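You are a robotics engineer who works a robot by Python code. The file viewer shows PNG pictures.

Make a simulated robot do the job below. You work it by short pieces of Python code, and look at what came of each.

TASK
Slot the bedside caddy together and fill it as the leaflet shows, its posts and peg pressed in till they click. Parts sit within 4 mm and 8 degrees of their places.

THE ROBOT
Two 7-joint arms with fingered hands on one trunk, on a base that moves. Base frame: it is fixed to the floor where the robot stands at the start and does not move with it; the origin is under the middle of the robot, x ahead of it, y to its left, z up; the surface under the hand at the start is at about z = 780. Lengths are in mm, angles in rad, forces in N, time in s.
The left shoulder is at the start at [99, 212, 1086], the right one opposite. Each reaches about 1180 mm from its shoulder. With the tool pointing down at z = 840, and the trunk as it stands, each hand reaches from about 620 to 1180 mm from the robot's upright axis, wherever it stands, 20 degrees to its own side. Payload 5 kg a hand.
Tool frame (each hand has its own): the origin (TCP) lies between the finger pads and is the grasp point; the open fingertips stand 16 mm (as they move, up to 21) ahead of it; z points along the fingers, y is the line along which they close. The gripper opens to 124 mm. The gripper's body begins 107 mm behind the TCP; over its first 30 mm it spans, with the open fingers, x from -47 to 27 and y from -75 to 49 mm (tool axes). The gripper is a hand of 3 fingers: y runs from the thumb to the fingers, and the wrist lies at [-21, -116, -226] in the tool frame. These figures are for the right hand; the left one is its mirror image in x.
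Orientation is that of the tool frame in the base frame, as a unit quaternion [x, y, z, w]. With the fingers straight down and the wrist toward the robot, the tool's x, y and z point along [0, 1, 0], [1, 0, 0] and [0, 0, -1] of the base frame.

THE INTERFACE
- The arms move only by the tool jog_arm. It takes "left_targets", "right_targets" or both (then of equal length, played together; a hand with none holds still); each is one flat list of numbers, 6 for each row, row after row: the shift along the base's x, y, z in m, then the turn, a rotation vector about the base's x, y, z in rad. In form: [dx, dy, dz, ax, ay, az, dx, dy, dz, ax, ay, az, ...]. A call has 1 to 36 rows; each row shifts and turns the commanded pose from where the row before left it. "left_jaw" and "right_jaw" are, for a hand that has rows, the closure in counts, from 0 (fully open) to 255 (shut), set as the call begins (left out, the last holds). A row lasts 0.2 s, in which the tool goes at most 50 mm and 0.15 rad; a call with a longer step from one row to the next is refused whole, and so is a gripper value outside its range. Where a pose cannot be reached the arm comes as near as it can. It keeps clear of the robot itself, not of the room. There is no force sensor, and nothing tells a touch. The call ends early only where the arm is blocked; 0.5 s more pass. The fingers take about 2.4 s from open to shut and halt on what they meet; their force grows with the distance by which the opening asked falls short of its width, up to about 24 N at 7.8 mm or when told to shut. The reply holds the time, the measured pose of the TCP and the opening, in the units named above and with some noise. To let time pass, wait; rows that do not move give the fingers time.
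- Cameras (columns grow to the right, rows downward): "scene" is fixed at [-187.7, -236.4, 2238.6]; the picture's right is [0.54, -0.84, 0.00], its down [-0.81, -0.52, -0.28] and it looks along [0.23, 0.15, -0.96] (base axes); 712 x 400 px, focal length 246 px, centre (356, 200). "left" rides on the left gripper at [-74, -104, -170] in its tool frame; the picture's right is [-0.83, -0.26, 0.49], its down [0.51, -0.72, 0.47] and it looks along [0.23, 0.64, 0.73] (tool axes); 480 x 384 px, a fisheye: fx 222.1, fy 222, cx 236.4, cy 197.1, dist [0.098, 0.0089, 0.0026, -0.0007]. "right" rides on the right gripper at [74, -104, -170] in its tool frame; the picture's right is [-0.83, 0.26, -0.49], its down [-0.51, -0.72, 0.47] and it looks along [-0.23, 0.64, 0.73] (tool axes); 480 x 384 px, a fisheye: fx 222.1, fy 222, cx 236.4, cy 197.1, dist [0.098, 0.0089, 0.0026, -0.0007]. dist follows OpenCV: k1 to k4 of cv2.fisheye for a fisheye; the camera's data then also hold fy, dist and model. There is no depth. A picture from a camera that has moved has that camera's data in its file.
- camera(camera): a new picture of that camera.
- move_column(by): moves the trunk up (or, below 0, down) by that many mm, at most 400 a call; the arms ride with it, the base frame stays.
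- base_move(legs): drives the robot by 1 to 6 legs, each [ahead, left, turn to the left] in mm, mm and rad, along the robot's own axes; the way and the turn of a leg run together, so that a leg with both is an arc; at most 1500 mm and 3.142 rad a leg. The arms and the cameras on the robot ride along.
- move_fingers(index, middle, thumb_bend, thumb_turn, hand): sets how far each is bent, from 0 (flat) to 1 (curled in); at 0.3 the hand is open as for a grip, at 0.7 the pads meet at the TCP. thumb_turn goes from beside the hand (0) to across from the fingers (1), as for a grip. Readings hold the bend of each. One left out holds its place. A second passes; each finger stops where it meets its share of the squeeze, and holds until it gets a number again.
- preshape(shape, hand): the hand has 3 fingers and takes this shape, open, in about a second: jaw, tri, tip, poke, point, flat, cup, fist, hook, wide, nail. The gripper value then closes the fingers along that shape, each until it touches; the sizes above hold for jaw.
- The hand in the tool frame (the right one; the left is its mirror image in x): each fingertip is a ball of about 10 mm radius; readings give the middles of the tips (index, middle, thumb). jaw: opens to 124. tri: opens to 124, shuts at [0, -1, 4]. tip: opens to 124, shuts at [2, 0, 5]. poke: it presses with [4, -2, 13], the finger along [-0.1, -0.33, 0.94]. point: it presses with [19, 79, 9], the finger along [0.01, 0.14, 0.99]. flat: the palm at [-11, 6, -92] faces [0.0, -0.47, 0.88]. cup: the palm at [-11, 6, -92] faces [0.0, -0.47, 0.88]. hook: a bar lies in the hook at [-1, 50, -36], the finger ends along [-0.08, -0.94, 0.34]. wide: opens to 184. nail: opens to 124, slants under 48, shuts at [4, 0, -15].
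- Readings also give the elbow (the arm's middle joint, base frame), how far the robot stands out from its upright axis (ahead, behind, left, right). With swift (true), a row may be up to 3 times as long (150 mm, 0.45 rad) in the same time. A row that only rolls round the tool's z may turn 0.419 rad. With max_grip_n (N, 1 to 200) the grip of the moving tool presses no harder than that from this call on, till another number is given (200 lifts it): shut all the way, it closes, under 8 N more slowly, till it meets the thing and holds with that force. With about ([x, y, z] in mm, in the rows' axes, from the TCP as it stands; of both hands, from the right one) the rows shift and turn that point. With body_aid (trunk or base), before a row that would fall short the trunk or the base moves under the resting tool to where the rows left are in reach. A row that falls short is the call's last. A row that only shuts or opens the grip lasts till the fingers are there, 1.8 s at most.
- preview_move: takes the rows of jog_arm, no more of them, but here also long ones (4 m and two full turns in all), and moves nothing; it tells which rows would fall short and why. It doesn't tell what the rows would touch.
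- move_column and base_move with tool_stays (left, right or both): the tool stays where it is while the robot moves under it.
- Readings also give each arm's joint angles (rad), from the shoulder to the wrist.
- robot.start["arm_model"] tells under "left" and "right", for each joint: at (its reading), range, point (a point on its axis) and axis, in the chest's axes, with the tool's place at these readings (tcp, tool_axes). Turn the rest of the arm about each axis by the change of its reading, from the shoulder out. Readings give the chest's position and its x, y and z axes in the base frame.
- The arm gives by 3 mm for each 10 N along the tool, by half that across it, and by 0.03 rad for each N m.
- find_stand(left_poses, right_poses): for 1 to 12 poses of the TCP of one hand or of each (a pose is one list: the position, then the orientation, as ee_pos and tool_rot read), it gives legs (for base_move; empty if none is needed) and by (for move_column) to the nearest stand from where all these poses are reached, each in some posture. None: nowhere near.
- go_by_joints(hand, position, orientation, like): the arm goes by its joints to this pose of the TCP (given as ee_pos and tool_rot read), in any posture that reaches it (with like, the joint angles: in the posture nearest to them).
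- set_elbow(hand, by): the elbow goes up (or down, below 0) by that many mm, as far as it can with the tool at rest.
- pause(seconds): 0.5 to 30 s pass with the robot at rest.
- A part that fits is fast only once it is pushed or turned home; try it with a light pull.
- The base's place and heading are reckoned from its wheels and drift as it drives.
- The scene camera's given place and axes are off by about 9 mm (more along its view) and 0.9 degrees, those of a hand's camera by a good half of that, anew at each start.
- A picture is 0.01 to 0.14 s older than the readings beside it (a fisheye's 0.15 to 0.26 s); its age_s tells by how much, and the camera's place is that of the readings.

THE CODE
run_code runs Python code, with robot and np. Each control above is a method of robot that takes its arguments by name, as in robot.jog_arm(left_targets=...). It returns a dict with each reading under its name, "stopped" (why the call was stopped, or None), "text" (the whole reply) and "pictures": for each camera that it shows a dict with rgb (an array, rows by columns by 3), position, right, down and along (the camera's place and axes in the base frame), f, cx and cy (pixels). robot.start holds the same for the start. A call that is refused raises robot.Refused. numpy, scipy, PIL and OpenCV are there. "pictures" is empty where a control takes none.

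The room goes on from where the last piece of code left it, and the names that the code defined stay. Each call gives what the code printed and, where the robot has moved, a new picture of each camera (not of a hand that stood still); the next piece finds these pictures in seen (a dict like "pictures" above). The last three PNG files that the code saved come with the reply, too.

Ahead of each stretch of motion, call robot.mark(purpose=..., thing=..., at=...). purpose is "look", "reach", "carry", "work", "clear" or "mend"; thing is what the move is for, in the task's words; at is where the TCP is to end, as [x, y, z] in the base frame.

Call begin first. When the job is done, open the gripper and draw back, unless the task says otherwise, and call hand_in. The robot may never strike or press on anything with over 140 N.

Request:
begin()

```text
The code runs in /workdir/runs/start0.
t: 0.0
left_ee_pos: [457.7, 474.6, 1065.8]
left_tool_rot: [0.707, 0.707, 0.0, 0.0]
left_opening: 123.4
left_shape: jaw
left_bend: [0.3, 0.3, 0.3, 0.97]
left_fingertips: [[-8.6, 70.9, 3.7], [16.1, 70.9, 4.0], [0.0, -71.5, 1.2]]
left_joint angles: [0.436, 1.267, 1.016, 2.339, 1.529, -1.819, 0.518]
left_elbow: [92.8, 675.5, 973.2]
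right_ee_pos: [638.4, -57.8, 1092.7]
right_tool_rot: [0.707, 0.707, 0.0, 0.0]
right_opening: 123.7
right_shape: jaw
right_bend: [0.3, 0.3, 0.3, 0.97]
right_fingertips: [[8.7, 71.1, 4.3], [-15.1, 71.4, 5.0], [0.1, -71.6, 2.1]]
right_joint angles: [2.157, 0.602, -0.941, 2.152, 1.176, -2.011, 1.281]
right_elbow: [507.7, -460.2, 1088.4]
trunk travel left (down, up): [-275.0, 288.0]
robot x, y, heading: [2.2, -3.6, 0.003]
stands out: [735.0, 297.0, 763.0, 550.0]
chest position: [82.1, -0.3, 1098.0]
chest axes: [[0.8074, 0.0, -0.59], [0.0, 1.0, 0.0], [0.59, 0.0, 0.8074]]
at 0 s; pictures: scene, right, left
```

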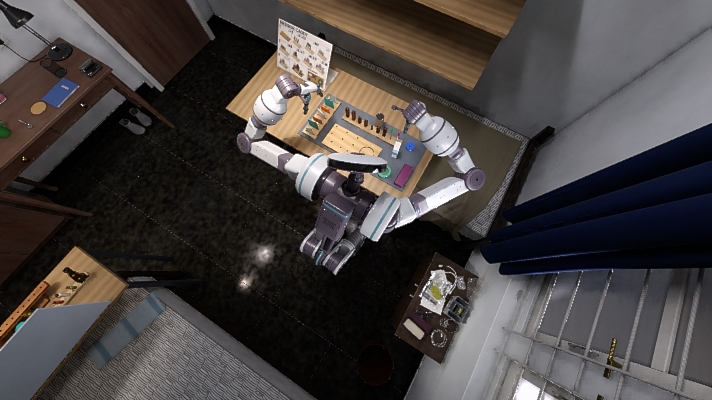

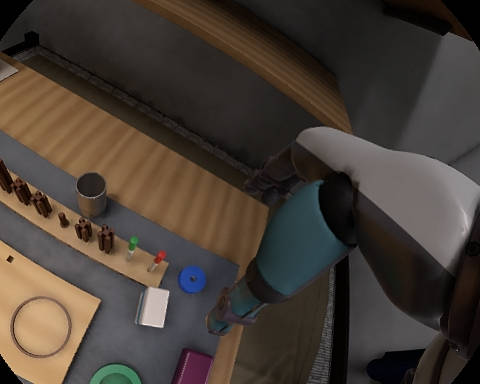

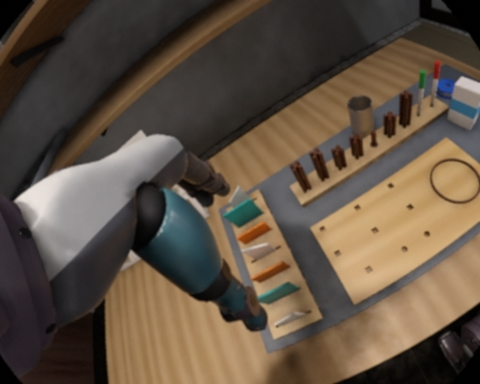

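```python
from PIL import Image
import cv2, json
print(robot.start.keys())
P=robot.start['pictures']
for k,v in P.items():
    print(k,{a:(b if a!='rgb' else b.shape) for a,b in v.items()})
print(robot.start['arm_model'])
def crop(p,box,s,name):
    im=Image.fromarray(p['rgb'] if isinstance(p,dict) else p).crop(box)
    im=im.resize((int(im.width*s),int(im.height*s)),Image.LANCZOS); im.save(name)
crop(P['scene'],(220,0,480,220),5,'a.png')
crop(P['scene'],(265,10,345,100),12,'b.png')
crop(P['left'],(180,40,480,384),4,'c.png')
```

```text
dict_keys(['stopped', 'text', 't', 'left_ee_pos', 'left_tool_rot', 'left_opening', 'left_shape', 'left_bend', 'left_fingertips', 'left_joint angles', 'left_elbow', 'right_ee_pos', 'right_tool_rot', 'right_opening', 'right_shape', 'right_bend', 'right_fingertips', 'right_joint angles', 'right_elbow', 'trunk travel left (down, up)', 'robot x, y, heading', 'stands out', 'chest position', 'chest axes', 'pictures', 'arm_model'])
scene {'position': array([-187.7, -236.4, 2238.6]), 'right': array([ 0.54  , -0.8417,  0.    ]), 'down': array([-0.8085, -0.5187, -0.2778]), 'along': array([ 0.2338,  0.15  , -0.9606]), 'f': 246.1, 'cx': 356.0, 'cy': 200.0, 'age_s': 0.026, 'rgb': (400, 712, 3)}
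right {'position': array([ 535.2,   16.4, 1263.3]), 'right': array([ 0.2613, -0.8302,  0.4924]), 'down': array([-0.7236, -0.5062, -0.4694]), 'along': array([ 0.6389, -0.2337, -0.733 ]), 'f': 222.1, 'cx': 236.4, 'cy': 197.1, 'fy': 222.0, 'dist': array([ 0.098 ,  0.0089,  0.0026, -0.0007]), 'model': 'fisheye', 'age_s': 0.213, 'rgb': (384, 480, 3)}
left {'position': array([ 354.3,  401.8, 1235.6]), 'right': array([-0.2624, -0.8305, -0.4912]), 'down': array([-0.7219,  0.5068, -0.4712]), 'along': array([ 0.6404,  0.2309, -0.7325]), 'f': 222.1, 'cx': 236.4, 'cy': 197.1, 'fy': 222.0, 'dist': array([ 0.098 ,  0.0089,  0.0026, -0.0007]), 'model': 'fisheye', 'age_s': 0.181, 'rgb': (384, 480, 3)}
{'left': {'at': [0.43563, 1.26693, 1.01631, 2.33944, 1.52943, -1.81863, 0.51836], 'range': [[-1.15192, 2.96706], [-0.40143, 2.56563], [-2.56563, 2.56563], [0.03491, 2.51327], [-2.86234, 2.86234], [-2.00713, 2.00713], [-3.00197, 3.00197]], 'point': [[20.0, 127.9, 0.0], [20.0, 211.7, 0.0], [38.1, 348.7, -38.9], [85.3, 677.3, -95.4], [93.2, 640.4, 45.4], [96.0, 496.2, 308.8], [148.6, 496.2, 292.8]], 'axis': [[0.0, -1.0, 0.0], [0.9066, 0.0, 0.4221], [-0.1263, -0.9542, 0.2713], [0.9828, -0.1576, -0.0966], [-0.0092, 0.4804, -0.877], [-0.1437, -0.8686, -0.4742], [-0.9571, 0.0001, 0.2898]], 'slides': [False, False, False, False, False, False, False], 'tcp': [322.5, 474.8, 195.0], 'tool_axes': [[0.0001, 1.0, 0.0], [0.8075, -0.0001, 0.5899], [0.5899, -0.0001, -0.8075]]}, 'right': {'at': [2.15775, 0.60161, -0.94021, 2.15129, 1.17565, -2.0101, 1.28055], 'range': [[-1.15192, 2.96706], [-0.40143, 2.56563], [-2.56563, 2.56563], [0.03491, 2.51327], [-2.86234, 2.86234], [-2.00713, 2.00713], [-3.00197, 3.00197]], 'point': [[20.0, -128.0, 0.0], [20.0, -211.7, 0.0], [118.5, -293.0, 65.5], [350.3, -458.6, 245.1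], [325.2, -339.9, 326.0], [225.8, -79.5, 437.7], [278.4, -79.5, 421.7]], 'axis': [[0.0, -1.0, 0.0], [0.5538, 0.0, -0.8327], [0.6865, -0.5659, 0.4566], [-0.7251, -0.4861, 0.4878], [-0.3312, 0.8672, 0.3718], [0.2781, -0.2868, 0.9167], [0.9569, -0.0004, -0.2904]], 'slides': [False, False, False, False, False, False, False], 'tcp': [452.2, -58.2, 323.8], 'tool_axes': [[0.0005, 1.0, 0.0005], [0.8078, -0.0007, 0.5895], [0.5895, 0.0001, -0.8078]]}}
at 0 s; pictures: a.png, b.png, c.png
```

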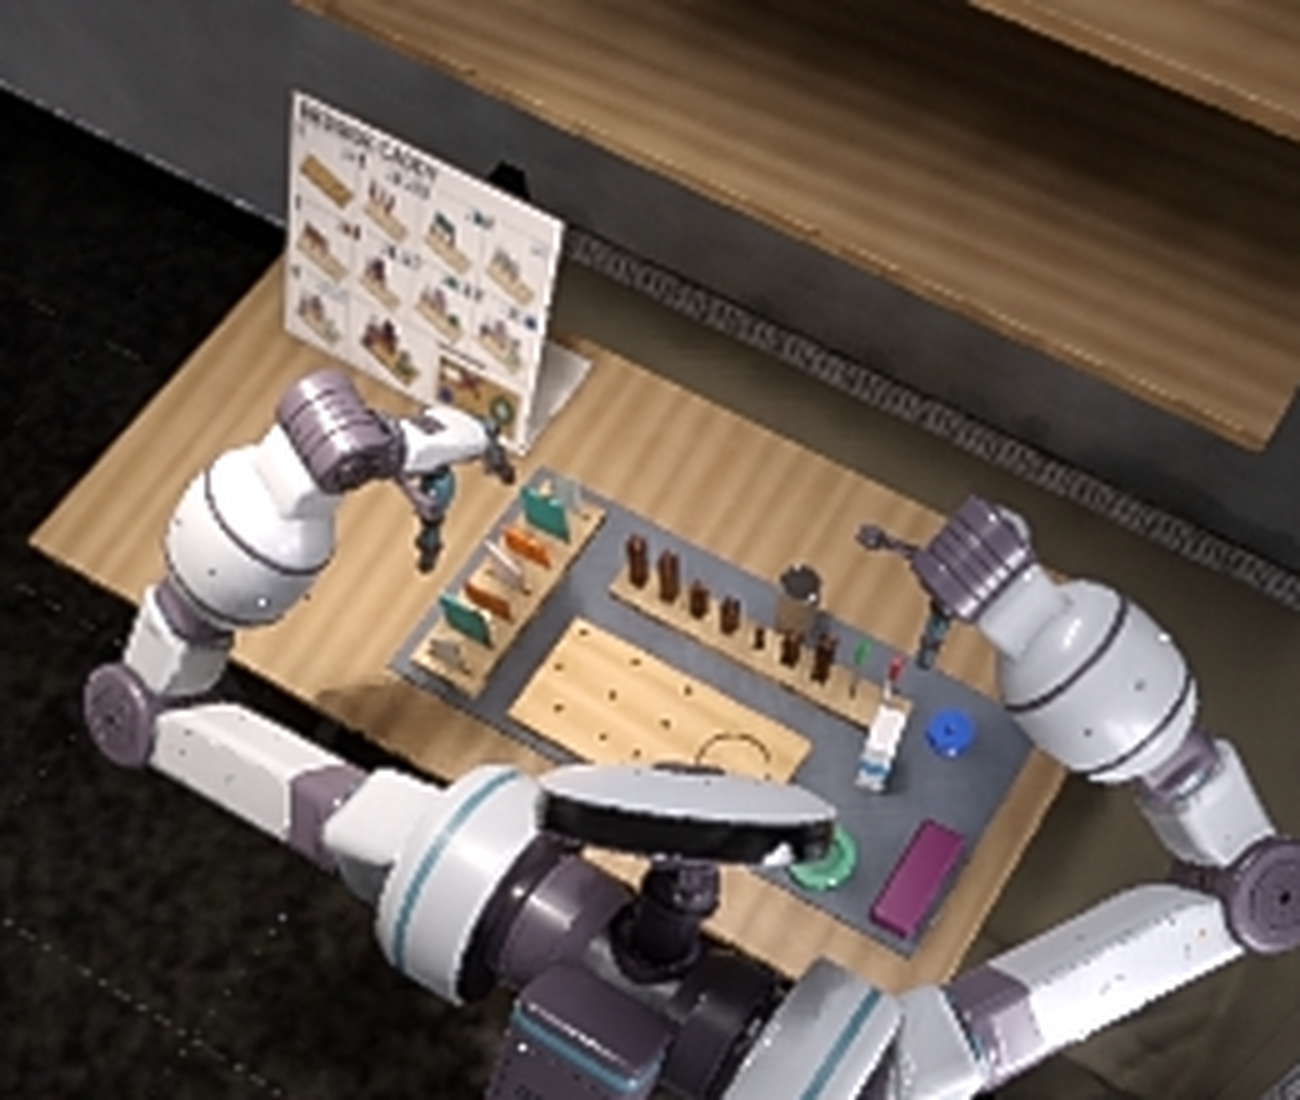

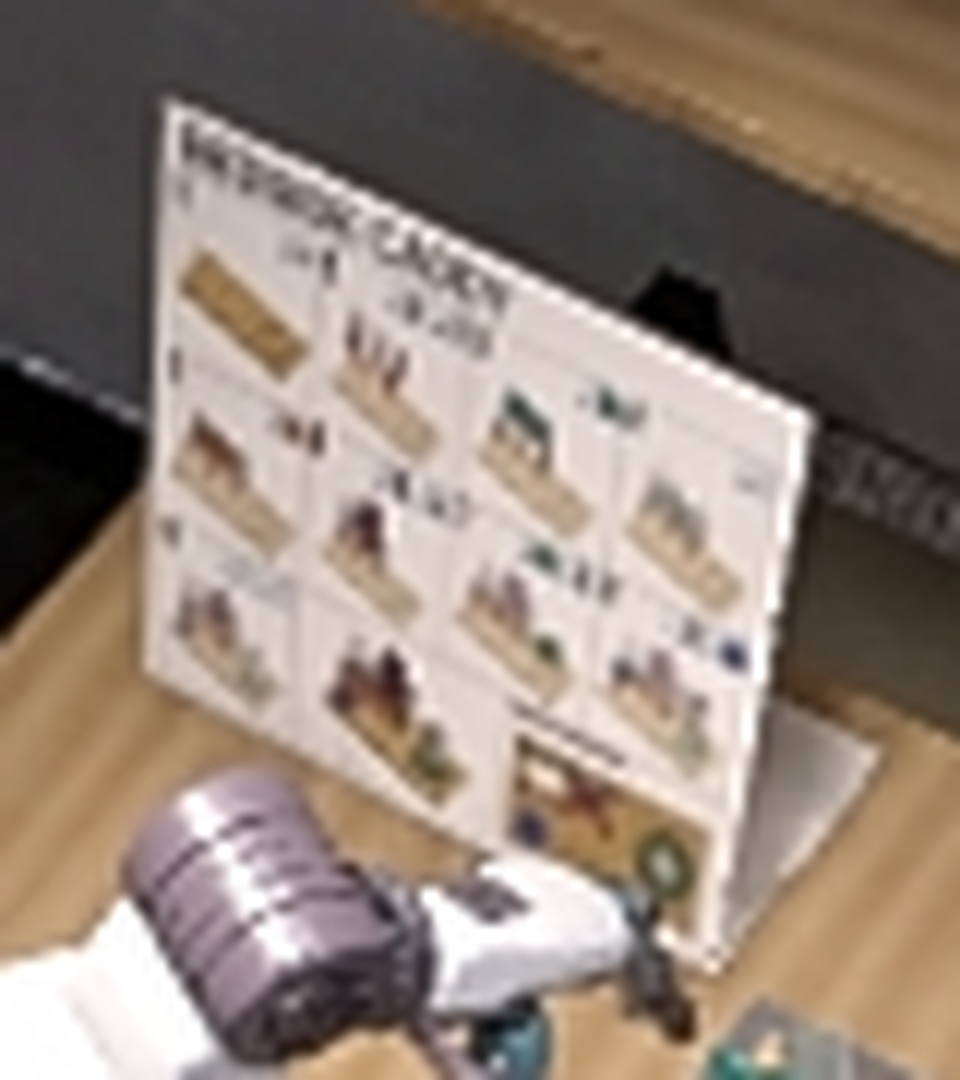

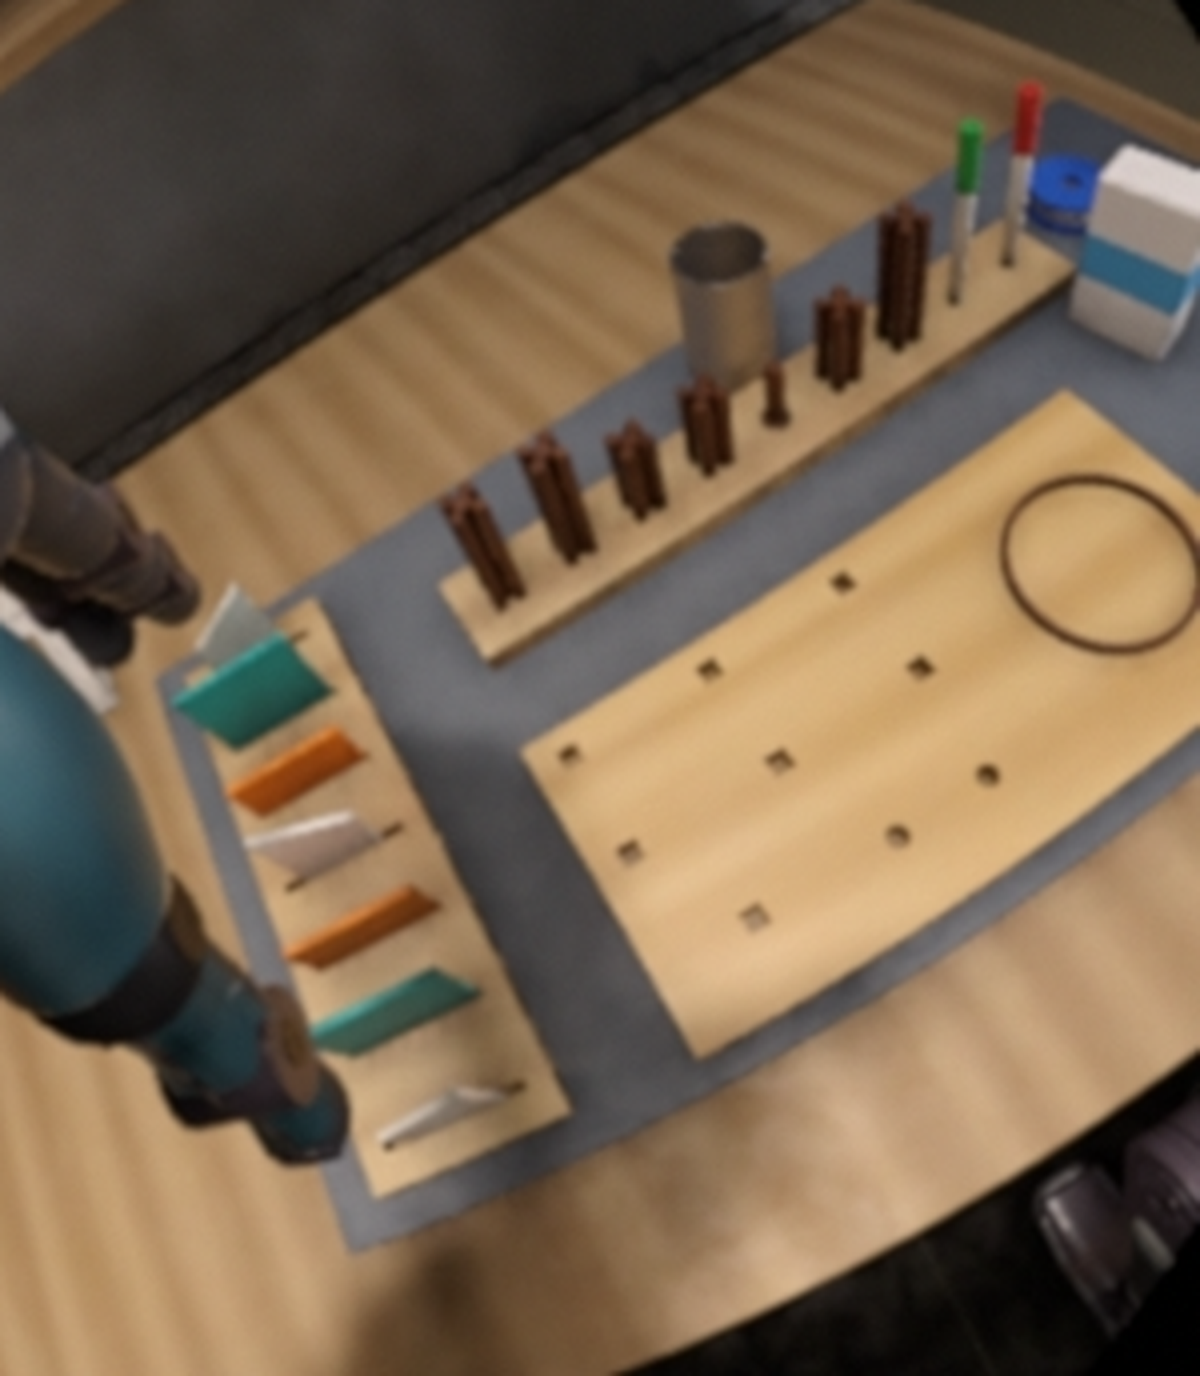

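```python
from scipy.spatial.transform import Rotation as Rot
from PIL import ImageDraw
def Rc(p): return np.array([p['right'],p['down'],p['along']],float)
def proj(p,X):
    X=np.asarray(X,float); sh=X.shape[:-1]
    c=(X.reshape(-1,3)-p['position'])@Rc(p).T
    if p.get('model')=='fisheye':
        r=np.hypot(c[:,0],c[:,1]); th=np.arctan2(r,c[:,2]); k=p['dist']
        td=th*(1+k[0]*th**2+k[1]*th**4+k[2]*th**6+k[3]*th**8)
        s=td/np.maximum(r,1e-9)
        u=p['f']*c[:,0]*s+p['cx']; v=p['fy']*c[:,1]*s+p['cy']
    else:
        u=p['f']*c[:,0]/c[:,2]+p['cx']; v=p['f']*c[:,1]/c[:,2]+p['cy']
    return np.stack([u,v],-1).reshape(sh+(2,))
def ray(p,uv):
    uv=np.asarray(uv,float); sh=uv.shape[:-1]; uv=uv.reshape(-1,2)
    x=(uv[:,0]-p['cx'])/p['f']; y=(uv[:,1]-p['cy'])/p.get('fy',p['f'])
    if p.get('model')=='fisheye':
        td=np.hypot(x,y); th=td.copy(); k=p['dist']
        for i in range(20):
            f=th*(1+k[0]*th**2+k[1]*th**4+k[2]*th**6+k[3]*th**8)-td
            th-=f/(1+3*k[0]*th**2+5*k[1]*th**4+7*k[2]*th**6+9*k[3]*th**8)
        s=np.sin(th)/np.maximum(td,1e-9)
        c=np.stack([x*s,y*s,np.cos(th)],-1)
    else:
        c=np.stack([x,y,np.ones_like(x)],-1); c/=np.linalg.norm(c,axis=1)[:,None]
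    return (c@Rc(p)).reshape(sh+(3,))
def onz(p,uv,z):
    d=ray(p,uv); t=(z-p['position'][2])/d[...,2]
    return p['position']+d*t[...,None]
def tri(obs):
    A=np.zeros((3,3));b=np.zeros(3)
    for p,uv in obs:
        d=ray(p,uv); M=np.eye(3)-np.outer(d,d); A+=M; b+=M@p['position']
    X=np.linalg.solve(A,b)
    return X,[np.round(proj(p,X)-uv,1) for p,uv in obs]
def ortho(p,z,xr,yr,s=2,name=None,grid=50):
    xs=np.arange(xr[1],xr[0],-1/s); ys=np.arange(yr[1],yr[0],-1/s)
    Y,X=np.meshgrid(ys,xs); uv=proj(p,np.stack([X,Y,np.full_like(X,z)],-1)).astype(np.float32)
    im=cv2.remap(p['rgb'],uv[...,0],uv[...,1],cv2.INTER_CUBIC)
    if name:
        I=Image.fromarray(im); d=ImageDraw.Draw(I)
        if grid:
          for x in range(int(np.ceil(xr[0]/grid)*grid),int(xr[1]),grid):
            d.text((2,(xr[1]-x)*s-5),str(x),fill=(255,255,0))
            for y in range(int(np.ceil(yr[0]/grid)*grid),int(yr[1]),grid):
                u=(yr[1]-y)*s; v=(xr[1]-x)*s
                d.line([u-3,v,u+3,v],fill=(0,255,255)); d.line([u,v-3,u,v+3],fill=(0,255,255))
          for y in range(int(np.ceil(yr[0]/grid)*grid),int(yr[1]),grid):
            d.text(((yr[1]-y)*s-8,2),str(y),fill=(255,255,0))
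        I.save(name)
    return im
S0=P['scene'];L0=P['left'];R0=P['right']
ortho(S0,790,(250,950),(-250,950),1.3,'a.png')
ortho(L0,790,(300,850),(-250,600),1.8,'b.png')
ortho(R0,790,(300,850),(-250,600),1.8,'c.png')
print(onz(S0,[[220+286/5,328/5],[220+525/5,455/5],[220+592/5,365/5]],780))
```

```text
[[ 718.29401583 1030.86490877  780.        ]
 [ 724.61506714  609.54832437  780.        ]
 [ 905.31724848  616.49539574  780.        ]]
at 0 s; pictures: a.png, b.png, c.png
```

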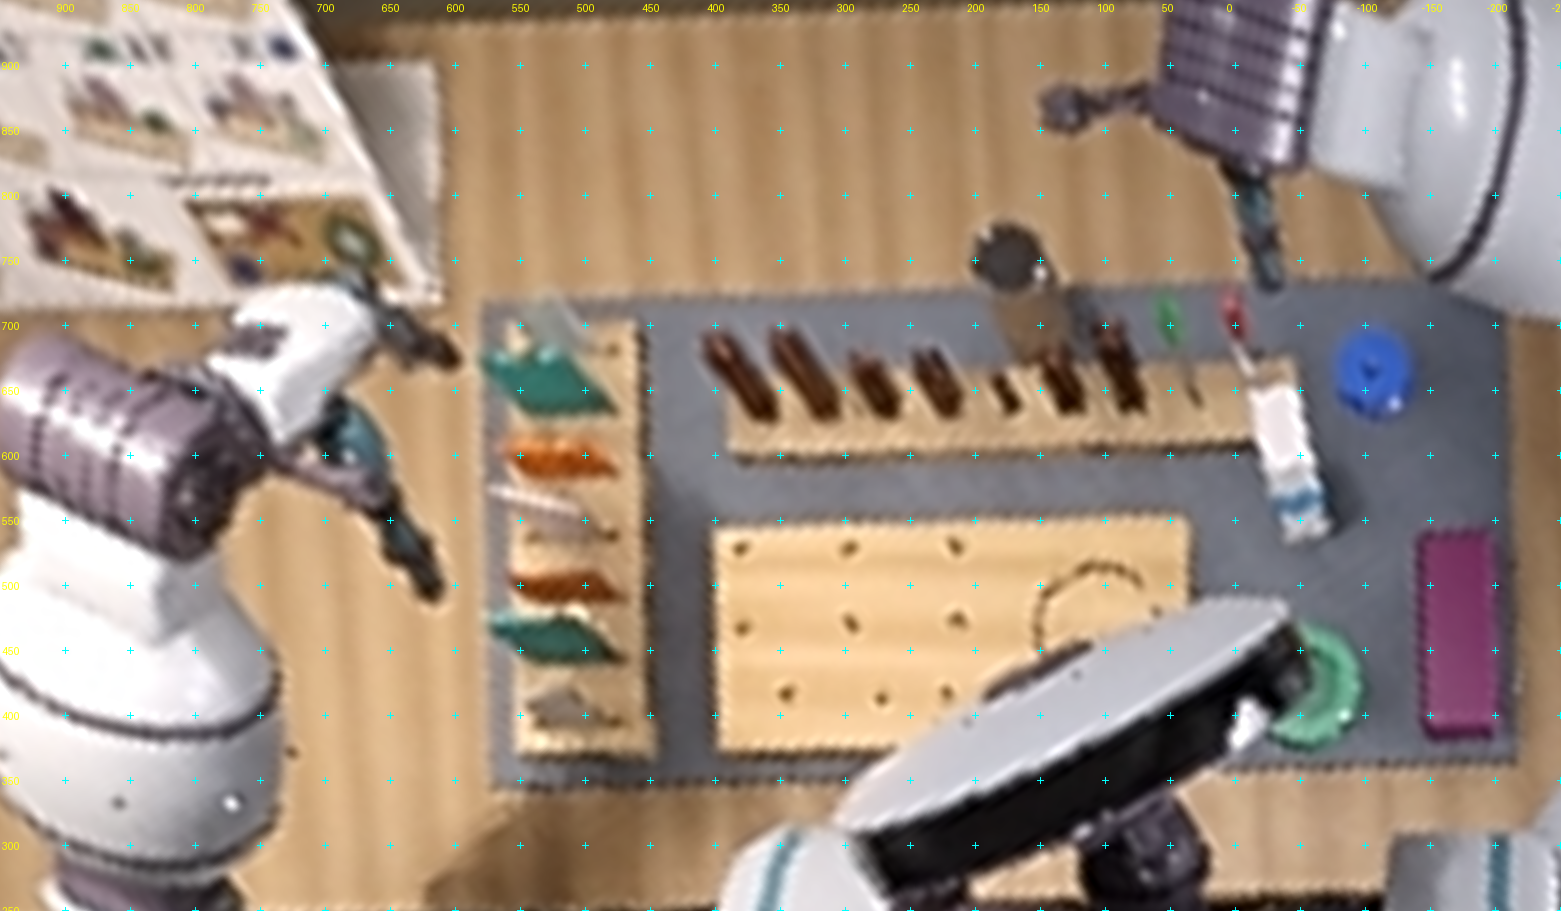

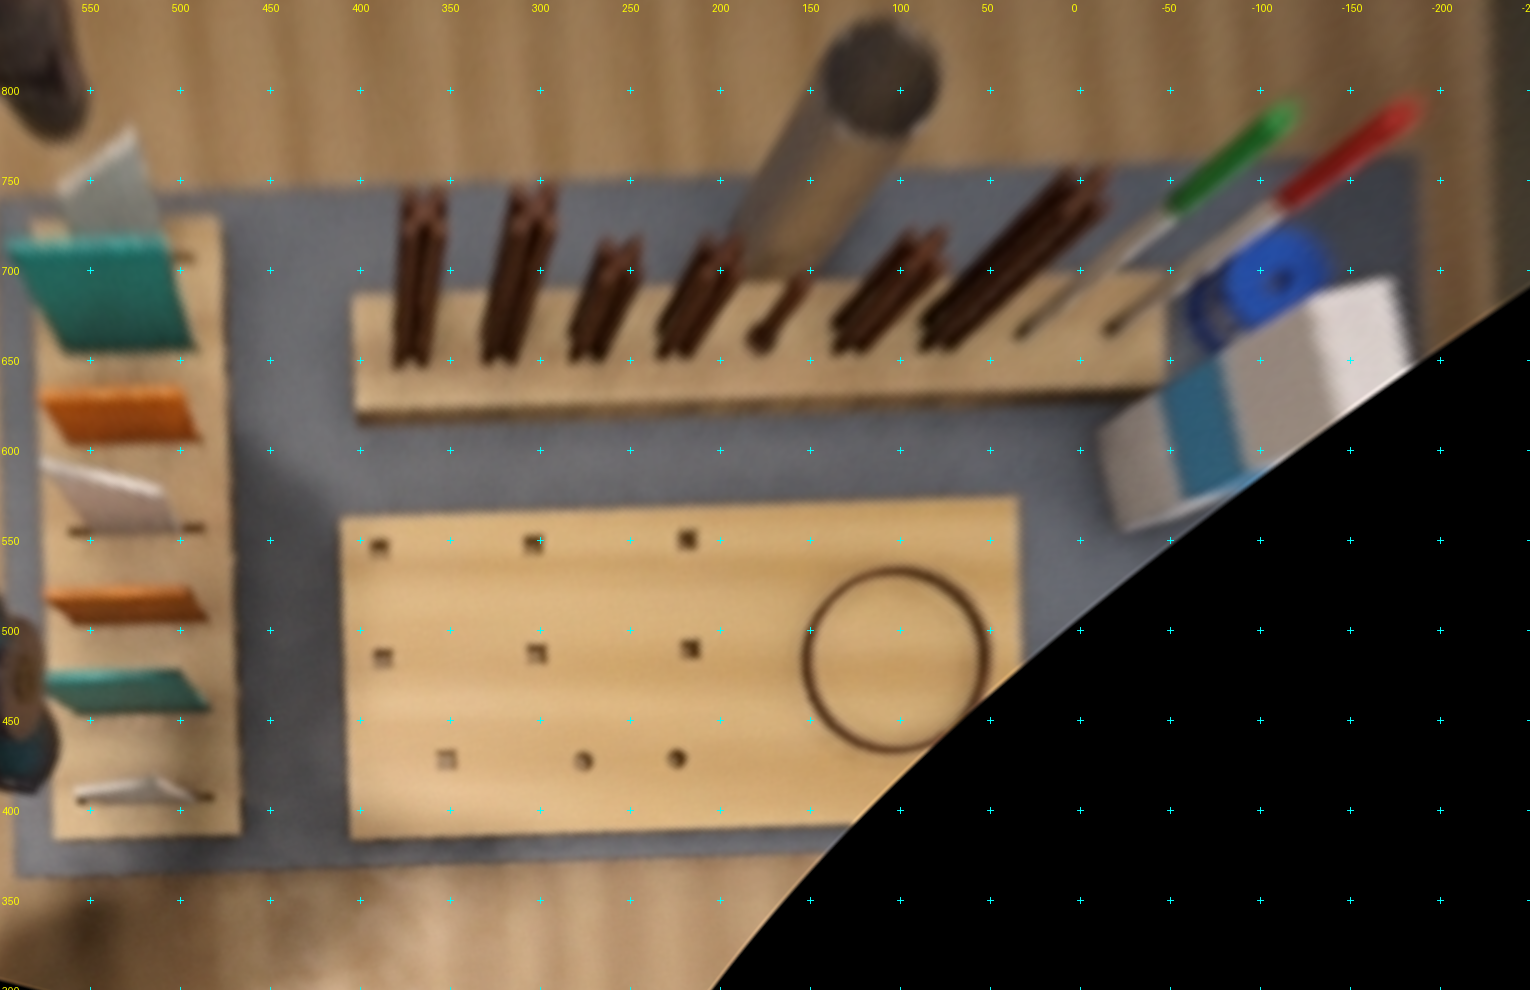

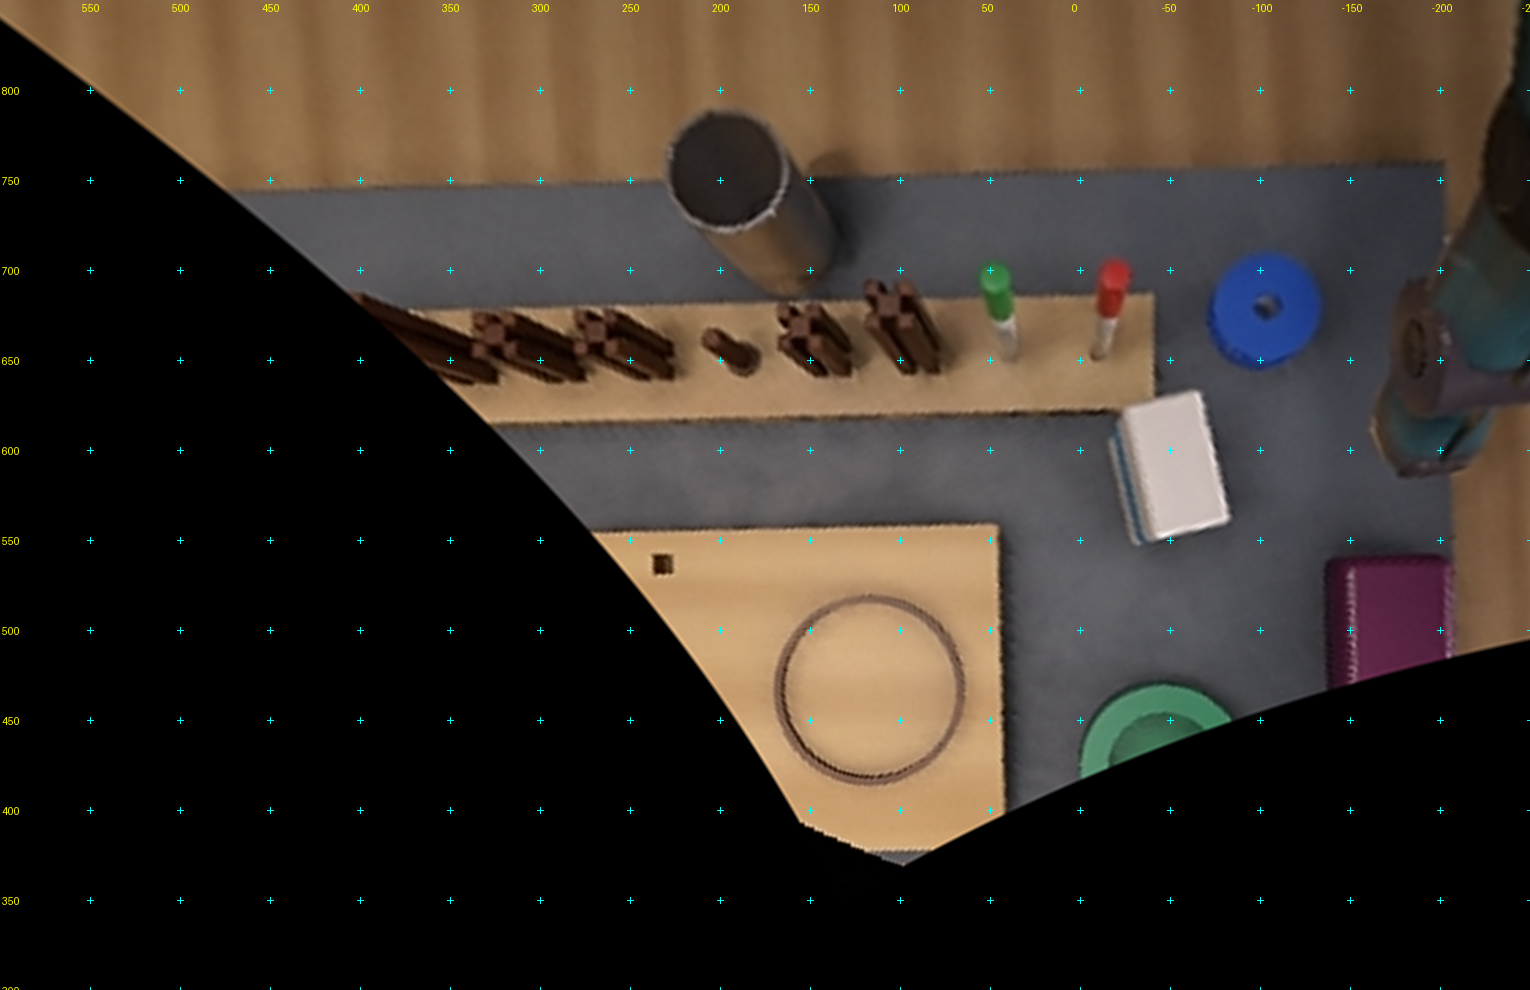

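```python
from scipy.optimize import least_squares
cs=np.array([[220+286/5,328/5],[220+525/5,455/5],[220+565/5,222/5],[220+294/5,90/5]])
def leaf(v):
    x,y,yaw,w,h,lean=v
    e=np.array([np.sin(yaw),-np.cos(yaw),0]); n=np.array([np.cos(yaw),np.sin(yaw),0])
    up=np.cos(lean)*np.array([0,0,1.])+np.sin(lean)*n
    o=np.array([x,y,780.])
    return np.array([o,o+w*e,o+w*e+h*up,o+h*up])
r=least_squares(lambda v:(proj(S0,leaf(v))-cs).ravel(),[720,1030,0,420,300,0.2]);print(r.x,r.fun);LF=leaf(r.x);print(LF)
QD=[0.7071,0.7071,0,0]
for name,pts in dict(board=[(400,400),(400,100),(550,400),(550,100)],rack=[(660,380),(660,0),(410,520),(710,520)],items=[(420,-50),(460,-170),(680,-100),(590,-50),(720,160)]).items():
    for h in ['left','right']:
        try:
            rr=robot.find_stand(**{h+'_poses':[[x,y,z]+QD for x,y in pts for z in (810,950)]})
            print(name,h,rr['text'])
        except Exception as e: print(name,h,e)
```

```text
[7.17529247e+02 1.02966769e+03 1.90395470e-02 4.18813988e+02
 2.97761679e+02 5.21780634e-01] [ 0.05256882  0.14917279 -0.09463694 -0.1700353   0.09145936  0.14111533
 -0.05508382 -0.12309419]
[[ 717.52924723 1029.66769491  780.        ]
 [ 725.50279409  610.92961534  780.        ]
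 [ 873.88764596  613.75513713 1038.13943822]
 [ 865.9140991  1032.4932167  1038.13943822]]
board left legs: [[-150.0, 75.0, 0.0]]
by: 0.0
board right legs: []
by: 100.0
rack left legs: []
by: 0.0
rack right legs: [[0.0, 150.0, 0.0]]
by: 0.0
items left legs: []
by: 200.0
items right legs: [[-150.0, 75.0, 0.0]]
by: 0.0
at 0 s; pictures: scene
```

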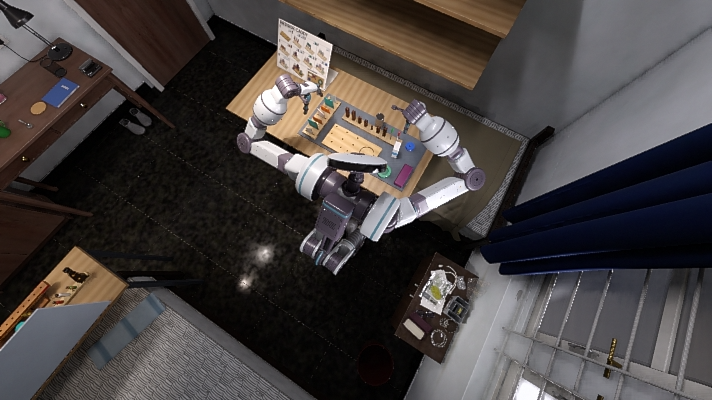

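```python
AM=robot.start['arm_model']
def fk(h,q,full=False):
    m=AM[h]; R=np.eye(3); t=np.zeros(3); pts=[]; axs=[]
    for i in range(7):
        a=np.array(m['axis'][i]); a=a/np.linalg.norm(a); p=np.array(m['point'][i])
        pts.append(R@p+t); axs.append(R@a)
        Ri=Rot.from_rotvec(a*(q[i]-m['at'][i])).as_matrix()
        t=R@(p-Ri@p)+t; R=R@Ri
    T=np.array(m['tool_axes']).T
    if full: return R@np.array(m['tcp'])+t, R@T, np.array(pts), np.array(axs)
    return R@np.array(m['tcp'])+t, R@T
st=robot.start
def chest(st): return np.array(st['chest position']),np.array(st['chest axes']).T
cp,cR=chest(st)
for h in ['left','right']:
    p,R=fk(h,st[h+'_joint angles']); print(cR@p+cp, st[h+'_ee_pos']); print(np.round(cR@R,3))
def ik(h,pos,R,q0,cp,cR,iters=80):
    lo,hi=np.array(AM[h]['range']).T; q=np.clip(np.array(q0,float),lo,hi)
    pt=cR.T@(np.array(pos)-cp); Rt=cR.T@R
    for i in range(iters):
        p,Rr,pts,axs=fk(h,q,True)
        e=np.r_[(pt-p)/300,Rot.from_matrix(Rt@Rr.T).as_rotvec()]
        if np.linalg.norm(e)<1e-3: break
        J=np.r_[np.cross(axs,p-pts).T/300,axs.T]
        free=np.ones(7,bool)
        for k in range(3):
            Jf=J*free
            dq=Jf.T@np.linalg.solve(Jf@Jf.T+1e-3*np.eye(6),e)
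            bad=((q<=lo+1e-6)&(dq<0))|((q>=hi-1e-6)&(dq>0))
            if not bad.any(): break
            free&=~bad
        dq*=min(1,0.3/np.abs(dq).max())
        q=np.clip(q+dq,lo,hi)
    return q,np.linalg.norm(e)
RD=Rot.from_quat(QD).as_matrix()
def Rz(a): return Rot.from_rotvec([0,0,a]).as_matrix()
def Ry(a): return Rot.from_rotvec([0,a,0]).as_matrix()
def Rx(a): return Rot.from_rotvec([a,0,0]).as_matrix()
def pose(st,h): return np.array(st[h+'_ee_pos'],float),Rot.from_quat(st[h+'_tool_rot']).as_matrix()
CAMN={}
for h in ['left','right']:
    p,R=pose(st,h); c=P[h]
    CAMN[h]=(R.T@(c['position']-p), Rc(c)@R)
    print(h,np.round(CAMN[h][0],1),np.round(CAMN[h][1],4))
def vcam(h,p,R):
    c=dict(P[h]); t,A=CAMN[h]; c['position']=p+R@t; M=A@R.T
    c['right'],c['down'],c['along']=M; return c
maskL=np.zeros((384,480),np.uint8)
cv2.fillPoly(maskL,[np.array([[0,190],[60,160],[140,128],[185,138],[232,178],[232,200],[212,215],[228,262],[258,290],[270,325],[255,335],[215,320],[130,262],[95,310],[40,384],[0,384]])],1)
gg=np.array([LF[0]+(LF[1]-LF[0])*a+(LF[3]-LF[0])*b for a in np.linspace(0.01,.99,15) for b in np.linspace(0.01,.92,11)])
e1=(LF[1]-LF[0])/np.linalg.norm(LF[1]-LF[0]); e2=(LF[3]-LF[0])/np.linalg.norm(LF[3]-LF[0]); nn=np.cross(e1,e2); print(nn)
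def score(p,R):
    c=vcam('left',p,R); uv=proj(c,gg)
    ok=(uv[:,0]>2)&(uv[:,0]<478)&(uv[:,1]>2)&(uv[:,1]<382)&(np.hypot(uv[:,0]-236,uv[:,1]-197)<265)
    ui=np.clip(uv.astype(int),0,[479,383]); ok&=maskL[ui[:,1],ui[:,0]]==0
    J=np.stack([proj(c,gg+e1)-uv,proj(c,gg+e2)-uv],-1); sv=np.linalg.svd(J,compute_uv=False)[:,1]
    return ok.mean(),np.percentile(sv,10),sv.mean()
rng=np.random.default_rng(0); res=[]
for i in range(15000):
    yaw=rng.uniform(-0.6,1.3); pit=rng.uniform(-1.2,0.1); rol=rng.uniform(-.6,.6)
    R=Rz(yaw)@Ry(pit)@Rx(rol)@RD
    cpos=LF.mean(0)+nn*rng.uniform(180,380)+e1*rng.uniform(-100,150)+e2*rng.uniform(-100,100)
    p=cpos-R@CAMN['left'][0]
    tips=p+np.array([[0,80,15],[0,-80,15]])@R.T
    if ((tips-LF[0])@nn).min()<50 or tips[:,2].min()<900: continue
    s=score(p,R)
    if s[0]>0.97: res.append((s[1],s[2],s[0],yaw,pit,rol,*p))
res.sort(reverse=True)
np.set_printoptions(precision=2,suppress=True,linewidth=160)
for r in res[:20]:
    R=Rz(r[3])@Ry(r[4])@Rx(r[5])@RD
    q,e=ik('left',r[6:],R,st['left_joint angles'],cp,cR)
    print(np.array(r),round(e,3),q)
```

```text
[ 457.60741572  474.74636276 1065.22257826] [457.7, 474.6, 1065.8]
[[-0.  1. -0.]
 [ 1.  0.  0.]
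 [ 0. -0. -1.]]
[ 637.96438072  -58.7946001  1091.77519528] [638.4, -57.8, 1092.7]
[[ 0.001  1.    -0.002]
 [ 1.    -0.001 -0.001]
 [-0.001 -0.002 -1.   ]]
left [ -72.8 -103.4 -169.8] [[-0.8305 -0.2624  0.4912]
 [ 0.5068 -0.7219  0.4712]
 [ 0.2309  0.6404  0.7325]]
right [  74.2 -103.2 -170.6] [[-0.8302  0.2613 -0.4924]
 [-0.5062 -0.7236  0.4694]
 [-0.2337  0.6389  0.733 ]]
[-0.86677591 -0.01650502  0.49842462]
[   0.54    0.63    0.98   -0.42   -0.29    0.55  730.19  957.06 1043.18] 0.0 [ 0.17  1.77  0.43  0.94  2.37 -0.72 -1.35]
[   0.52    0.6     0.98   -0.42   -0.47    0.57  680.81  973.3  1025.74] 0.0 [ 0.81  1.36  0.41  1.05  1.79 -0.91 -1.24]
[  0.5    0.57   0.98   0.27  -0.35  -0.01 584.37 961.15 949.81] 0.0 [ 0.61  1.15  0.84  1.27  1.22 -1.19 -0.4 ]
[   0.5     0.6     0.98   -0.39   -0.36    0.43  718.62  976.99 1044.05] 0.0 [ 0.02  1.82  0.46  0.75  2.68 -0.84 -1.48]
[  0.49   0.58   0.98   0.27  -0.27  -0.01 607.14 935.26 970.51] 0.0 [ 0.58  1.26  0.73  1.28  1.26 -1.2  -0.28]
[   0.48    0.59    0.98   -0.3    -0.16    0.59  708.3   919.74 1067.1 ] 0.0 [ 0.31  1.65  0.57  1.2   1.63 -0.86 -0.81]
[   0.48    0.57    0.98   -0.36   -0.43    0.59  657.71  891.47 1038.41] 0.001 [ 0.56  1.22  0.77  1.45  1.39 -0.99 -0.87]
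[   0.46    0.56    0.98   -0.45   -0.69    0.59  637.38  971.19 1019.24] 0.0 [ 0.8   1.11  0.79  1.14  1.65 -1.04 -1.3 ]
[  0.44   0.55   0.98   0.23  -0.16  -0.21 662.81 978.35 997.77] 0.0 [-0.1   1.86  0.45  0.6   2.6  -1.04 -0.71]
[   0.42    0.55    0.98   -0.24   -0.24    0.56  682.9   865.98 1074.63] 0.0 [ 0.41  1.47  0.69  1.45  1.33 -1.   -0.57]
[   0.39    0.52    0.98    0.62   -0.21   -0.21  609.39  865.76 1023.86] 0.0 [ 0.52  1.26  0.81  1.52  1.09 -1.33  0.32]
[  0.38   0.56   0.98   0.56  -0.48  -0.08 585.95 854.43 955.42] 0.0 [ 0.52  0.92  0.92  1.78  0.81 -1.18  0.13]
[   0.36    0.51    0.99    0.08   -0.36    0.41  641.51  846.97 1089.81] 0.0 [ 0.43  1.34  0.82  1.64  1.03 -1.15 -0.15]
[  0.36   0.52   0.98   1.05  -0.02  -0.43 554.7  781.39 957.8 ] 0.0 [ 0.46  1.01  0.92  1.87  0.86 -1.59  0.89]
[  0.35   0.57   0.98   0.66  -0.23   0.04 598.43 841.97 985.96] 0.0 [ 0.41  1.23  0.8   1.72  0.82 -1.38  0.43]
[   0.34    0.53    0.98    0.55   -0.17    0.23  579.99  847.54 1029.03] 0.0 [ 0.35  1.33  0.86  1.7   0.85 -1.47  0.29]
[   0.34    0.52    1.      0.87   -0.45   -0.24  585.24  826.21 1017.45] 0.0 [ 0.49  1.02  0.9   1.89  0.66 -1.31  0.58]
[  0.33   0.52   0.98   0.69  -0.74  -0.2  580.36 822.94 972.88] 0.0 [ 0.56  0.72  0.96  1.95  0.68 -1.    0.16]
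[   0.33    0.51    0.98    0.48   -0.19    0.23  569.91  824.11 1005.36] 0.001 [ 0.36  1.24  0.88  1.79  0.84 -1.47  0.24]
at 0 s; pictures: none, as the robot has not moved
```

```python
gg=np.array([LF[0]+(LF[1]-LF[0])*a+(LF[3]-LF[0])*b for a in np.linspace(0.52,.98,7) for b in np.linspace(0.02,.90,9)])
handpts=np.array([[x,y,z] for x in (-35,40) for y,z in ((-83,15),(91,15),(91,-60),(50,-159),(-83,-159))]+[[21,-116,-226],[-74,-104,-170]])
def clear(p,R):
    w=p+handpts@R.T
    return ((w-LF[0])@nn).min(), w[:,2].min()
def f(v):
    R=Rz(v[0])@Ry(v[1])@Rx(v[2])@RD; p=v[3:]*100
    s=score(p,R); d,z=clear(p,R)
    return -(s[1]+s[2])/2+5*max(0,0.99-s[0])+max(0,35-d)*0.05+max(0,880-z)*0.05+0.03*np.sum(np.array(v[:3])**2)
from scipy.optimize import differential_evolution
for seed in range(3):
    r=differential_evolution(f,[(-.6,1.2),(-1.2,.4),(-.7,.7),(5,8),(6,10),(8.8,11.5)],seed=seed,maxiter=60,popsize=12,tol=1e-3,polish=False)
    v=r.x;R=Rz(v[0])@Ry(v[1])@Rx(v[2])@RD; p=v[3:]*100
    print(v,score(p,R),clear(p,R),ik('left',p,R,st['left_joint angles'],cp,cR),ik('left',p+[0,200,0],R,st['left_joint angles'],cp,cR))
```

```text
[ 0.6  -0.39 -0.09  6.85  8.39  9.3 ] (np.float64(1.0), np.float64(0.6967368766097725), np.float64(0.8530070292968961)) (np.float64(36.44004290673483), np.float64(881.6532303918955)) (array([ 0.55,  1.16,  0.57,  1.62,  0.81, -1.04,  0.43]), np.float64(0.0001980526995173717)) (array([ 1.09,  1.34,  0.01,  0.92,  1.27, -0.78, -0.09]), np.float64(1.7040150891763107e-05))
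[ 0.62 -0.48 -0.24  7.05  8.38  9.43] (np.float64(1.0), np.float64(0.7143081742511841), np.float64(0.837151336273839)) (np.float64(35.878708187902625), np.float64(883.287906814217)) (array([ 0.62,  1.08,  0.58,  1.59,  0.87, -0.94,  0.37]), np.float64(0.0002093877871865515)) (array([ 1.15,  1.25,  0.13,  0.85,  1.35, -0.77, -0.25]), np.float64(0.0007688530349186591))
[ 0.59 -0.36 -0.11  6.84  8.44  9.31] (np.float64(1.0), np.float64(0.7093796746345317), np.float64(0.842437754057266)) (np.float64(36.07359009220277), np.float64(883.2588330719888)) (array([ 0.56,  1.17,  0.57,  1.59,  0.87, -1.04,  0.4 ]), np.float64(0.00012862828276666915)) (array([ 1.22,  1.33, -0.08,  0.85,  1.32, -0.82, -0.17]), np.float64(0.0009078358174895333))
at 0 s; pictures: none, as the robot has not moved
```

```python
import pickle,time
ST=dict(robot.start)
CMD={h:pose(ST,h) for h in ['left','right']}
CMD['left']=(CMD['left'][0],RD.copy());CMD['right']=(CMD['right'][0],RD.copy())
LOG=[]
def upd(r):
    global ST
    for k,v in r.items():
        if k not in('pictures',): ST[k]=v
    return r
def rows_for(h,wps,step=45,astep=0.13,start=None):
    p0,R0=start or CMD[h]; rows=[]
    for w in wps:
        p1=np.array(w[0],float); R1=w[1] if len(w)>1 and w[1] is not None else R0
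        s=w[2] if len(w)>2 else step
        rv=Rot.from_matrix(R1@R0.T).as_rotvec()
        n=max(1,int(np.ceil(max(np.linalg.norm(p1-p0)/s,np.linalg.norm(rv)/astep)-1e-9)))
        rows+= [np.r_[(p1-p0)/n/1000,rv/n]]*n
        p0,R0=p1,R1
    return np.array(rows),(p0,R0)
def rep(h):
    p,R=pose(ST,h); pc,Rk=CMD[h]
    print(h,'t',ST['t'],'pos',p,'err',p-pc,'rot err(deg)',np.degrees(Rot.from_matrix(R@Rk.T).as_rotvec()),'open',ST[h+'_opening'],'q',np.array(ST[h+'_joint angles']))
def go(h,wps,jaw=None,step=45,hold=0,quiet=False,**kw):
    rows,end=rows_for(h,wps,step) if wps else (np.zeros((0,6)),CMD[h])
    if hold: rows=np.r_[rows,np.zeros((hold,6))]
    a={h+'_targets':[float(x) for x in rows.ravel()]}
    if jaw is not None: a[h+'_jaw']=int(jaw)
    r=upd(robot.jog_arm(**a,**kw)); CMD[h]=end
    if r['stopped']: print('STOPPED',r['stopped']); print(r['text'])
    if not quiet: rep(h)
    return r
def snap(h,n=1,tag=''):
    ims=[];ps=[];qs=[]
    for i in range(n):
        r=robot.camera(camera=h); c=r['pictures'][h]; ims.append(c['rgb'].astype(float))
        if h!='scene' and h+'_ee_pos' in r: ps.append(r[h+'_ee_pos']); qs.append(r[h+'_tool_rot']); upd(r)
    c=dict(c); c['rgb']=np.clip(np.mean(ims,0)+.5,0,255).astype(np.uint8); c['f32']=np.mean(ims,0).astype(np.float32); c['h']=h; c['tag']=tag
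    if ps: c['p']=np.mean(ps,0); c['R']=Rot.from_quat(qs).mean().as_matrix()
    c['st']={k:v for k,v in ST.items() if k not in('pictures','arm_model')}
    LOG.append(c); return c
r=robot.camera(camera='left'); print(r.keys(), r['text'])
L0=snap('left',4,'start');R0=snap('right',4,'start');S0=snap('scene',4,'start')
RL=Rz(0.6)@Ry(-0.39)@Rx(-0.09)@RD
robot.mark(purpose='look',thing='leaflet',at=[665,835,945])
r=go('left',[([600,740,1000],Rz(0.45)@Ry(-0.3)@Rx(-0.07)@RD),([665,835,945],RL)])
print(r['text'])
```

```text
dict_keys(['stopped', 'text', 'taken', 'pictures']) taken
left t 2.5 pos [661.9 834.2 944.6] err [-3.1 -0.8 -0.4] rot err(deg) [-0.28  0.1  -0.14] open 123.6 q [ 0.47  1.15  0.68  1.68  0.83 -1.09  0.43]
t: 2.5
left_ee_pos: [661.9, 834.2, 944.6]
left_tool_rot: [0.466, 0.863, 0.148, 0.13]
left_opening: 123.6
left_shape: jaw
left_bend: [0.3, 0.3, 0.3, 0.97]
left_fingertips: [[-8.6, 70.9, 3.7], [15.1, 72.1, 4.5], [0.0, -71.5, 1.2]]
left_joint angles: [0.473, 1.148, 0.679, 1.677, 0.831, -1.087, 0.426]
left_elbow: [99.6, 656.2, 906.7]
right_ee_pos: [638.7, -57.5, 1092.5]
right_tool_rot: [0.707, 0.707, 0.0, 0.0]
right_opening: 123.7
right_shape: jaw
right_bend: [0.3, 0.3, 0.3, 0.97]
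right_fingertips: [[8.7, 71.1, 4.3], [-15.1, 71.4, 5.0], [0.1, -71.6, 2.1]]
right_joint angles: [2.161, 0.6, -0.939, 2.15, 1.176, -2.012, 1.281]
right_elbow: [510.4, -456.0, 1087.1]
left joints allow a turn about the tool's z of: [3.142, -2.618]
trunk travel left (down, up): [-275.0, 288.0]
robot x, y, heading: [2.2, -3.6, 0.003]
stands out: [739.0, 297.0, 904.0, 550.0]
chest position: [83.0, 0.3, 1096.8]
chest axes: [[0.8067, 0.0, -0.591], [-0.0001, 1.0, -0.0002], [0.591, 0.0002, 0.8067]]
at 2 s; pictures: scene, left
```

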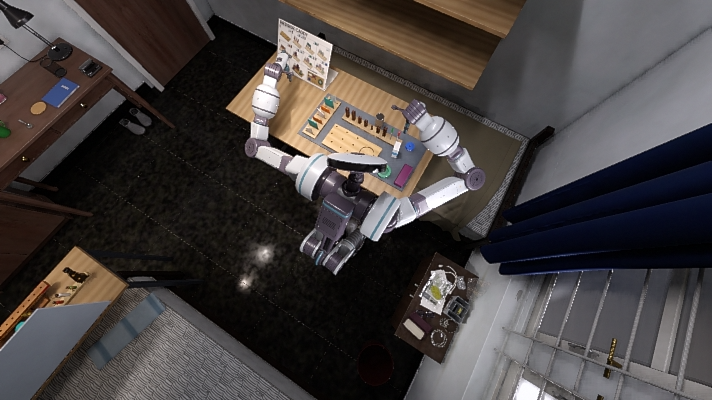

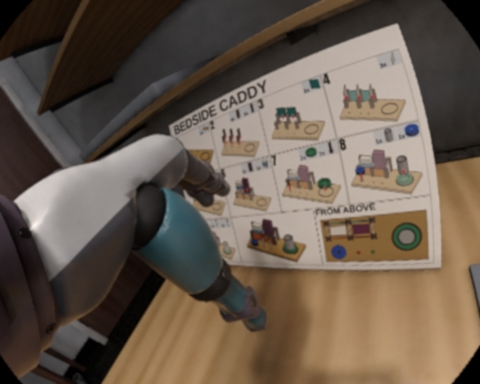

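```python
L1=snap('left',16,'leaf1')
def deconv(f32,sig=1.0,k=0.004,up=1):
    h,w=f32.shape[:2]; pad=16
    a=cv2.copyMakeBorder(f32,pad,pad,pad,pad,cv2.BORDER_REFLECT)
    fy=np.fft.fftfreq(a.shape[0])[:,None]; fx=np.fft.fftfreq(a.shape[1])[None]
    H=np.exp(-2*np.pi**2*sig**2*(fx**2+fy**2))
    G=H*(1+k)/(H**2+k)
    o=np.stack([np.fft.ifft2(np.fft.fft2(a[...,c])*G).real for c in range(3)],-1)
    return o[pad:-pad,pad:-pad].astype(np.float32)
def plane(c,o,ex,ey,ur,vr,s,img=None,gain=1):
    U,V=np.meshgrid(np.arange(ur[0],ur[1],1/s),np.arange(vr[1],vr[0],-1/s))
    uv=proj(c,o+U[...,None]*ex+V[...,None]*ey).astype(np.float32)
    im=cv2.remap(c['f32'] if img is None else img,uv[...,0],uv[...,1],cv2.INTER_LANCZOS4)
    return np.clip(im*gain,0,255).astype(np.uint8)
D=deconv(L1['f32'],1.0,0.004)
Image.fromarray(plane(L1,LF[0],e1,e2,(-20,440),(-20,310),3.4,D,1.35)).save('a.png')
Image.fromarray(plane(L1,LF[0],e1,e2,(180,440),(-20,140),6,D,1.35)).save('b.png')
Image.fromarray(plane(L1,LF[0],e1,e2,(180,440),(90,290),6,D,1.35)).save('c.png')
```

```text
at 2 s; pictures: a.png, b.png, c.png
```

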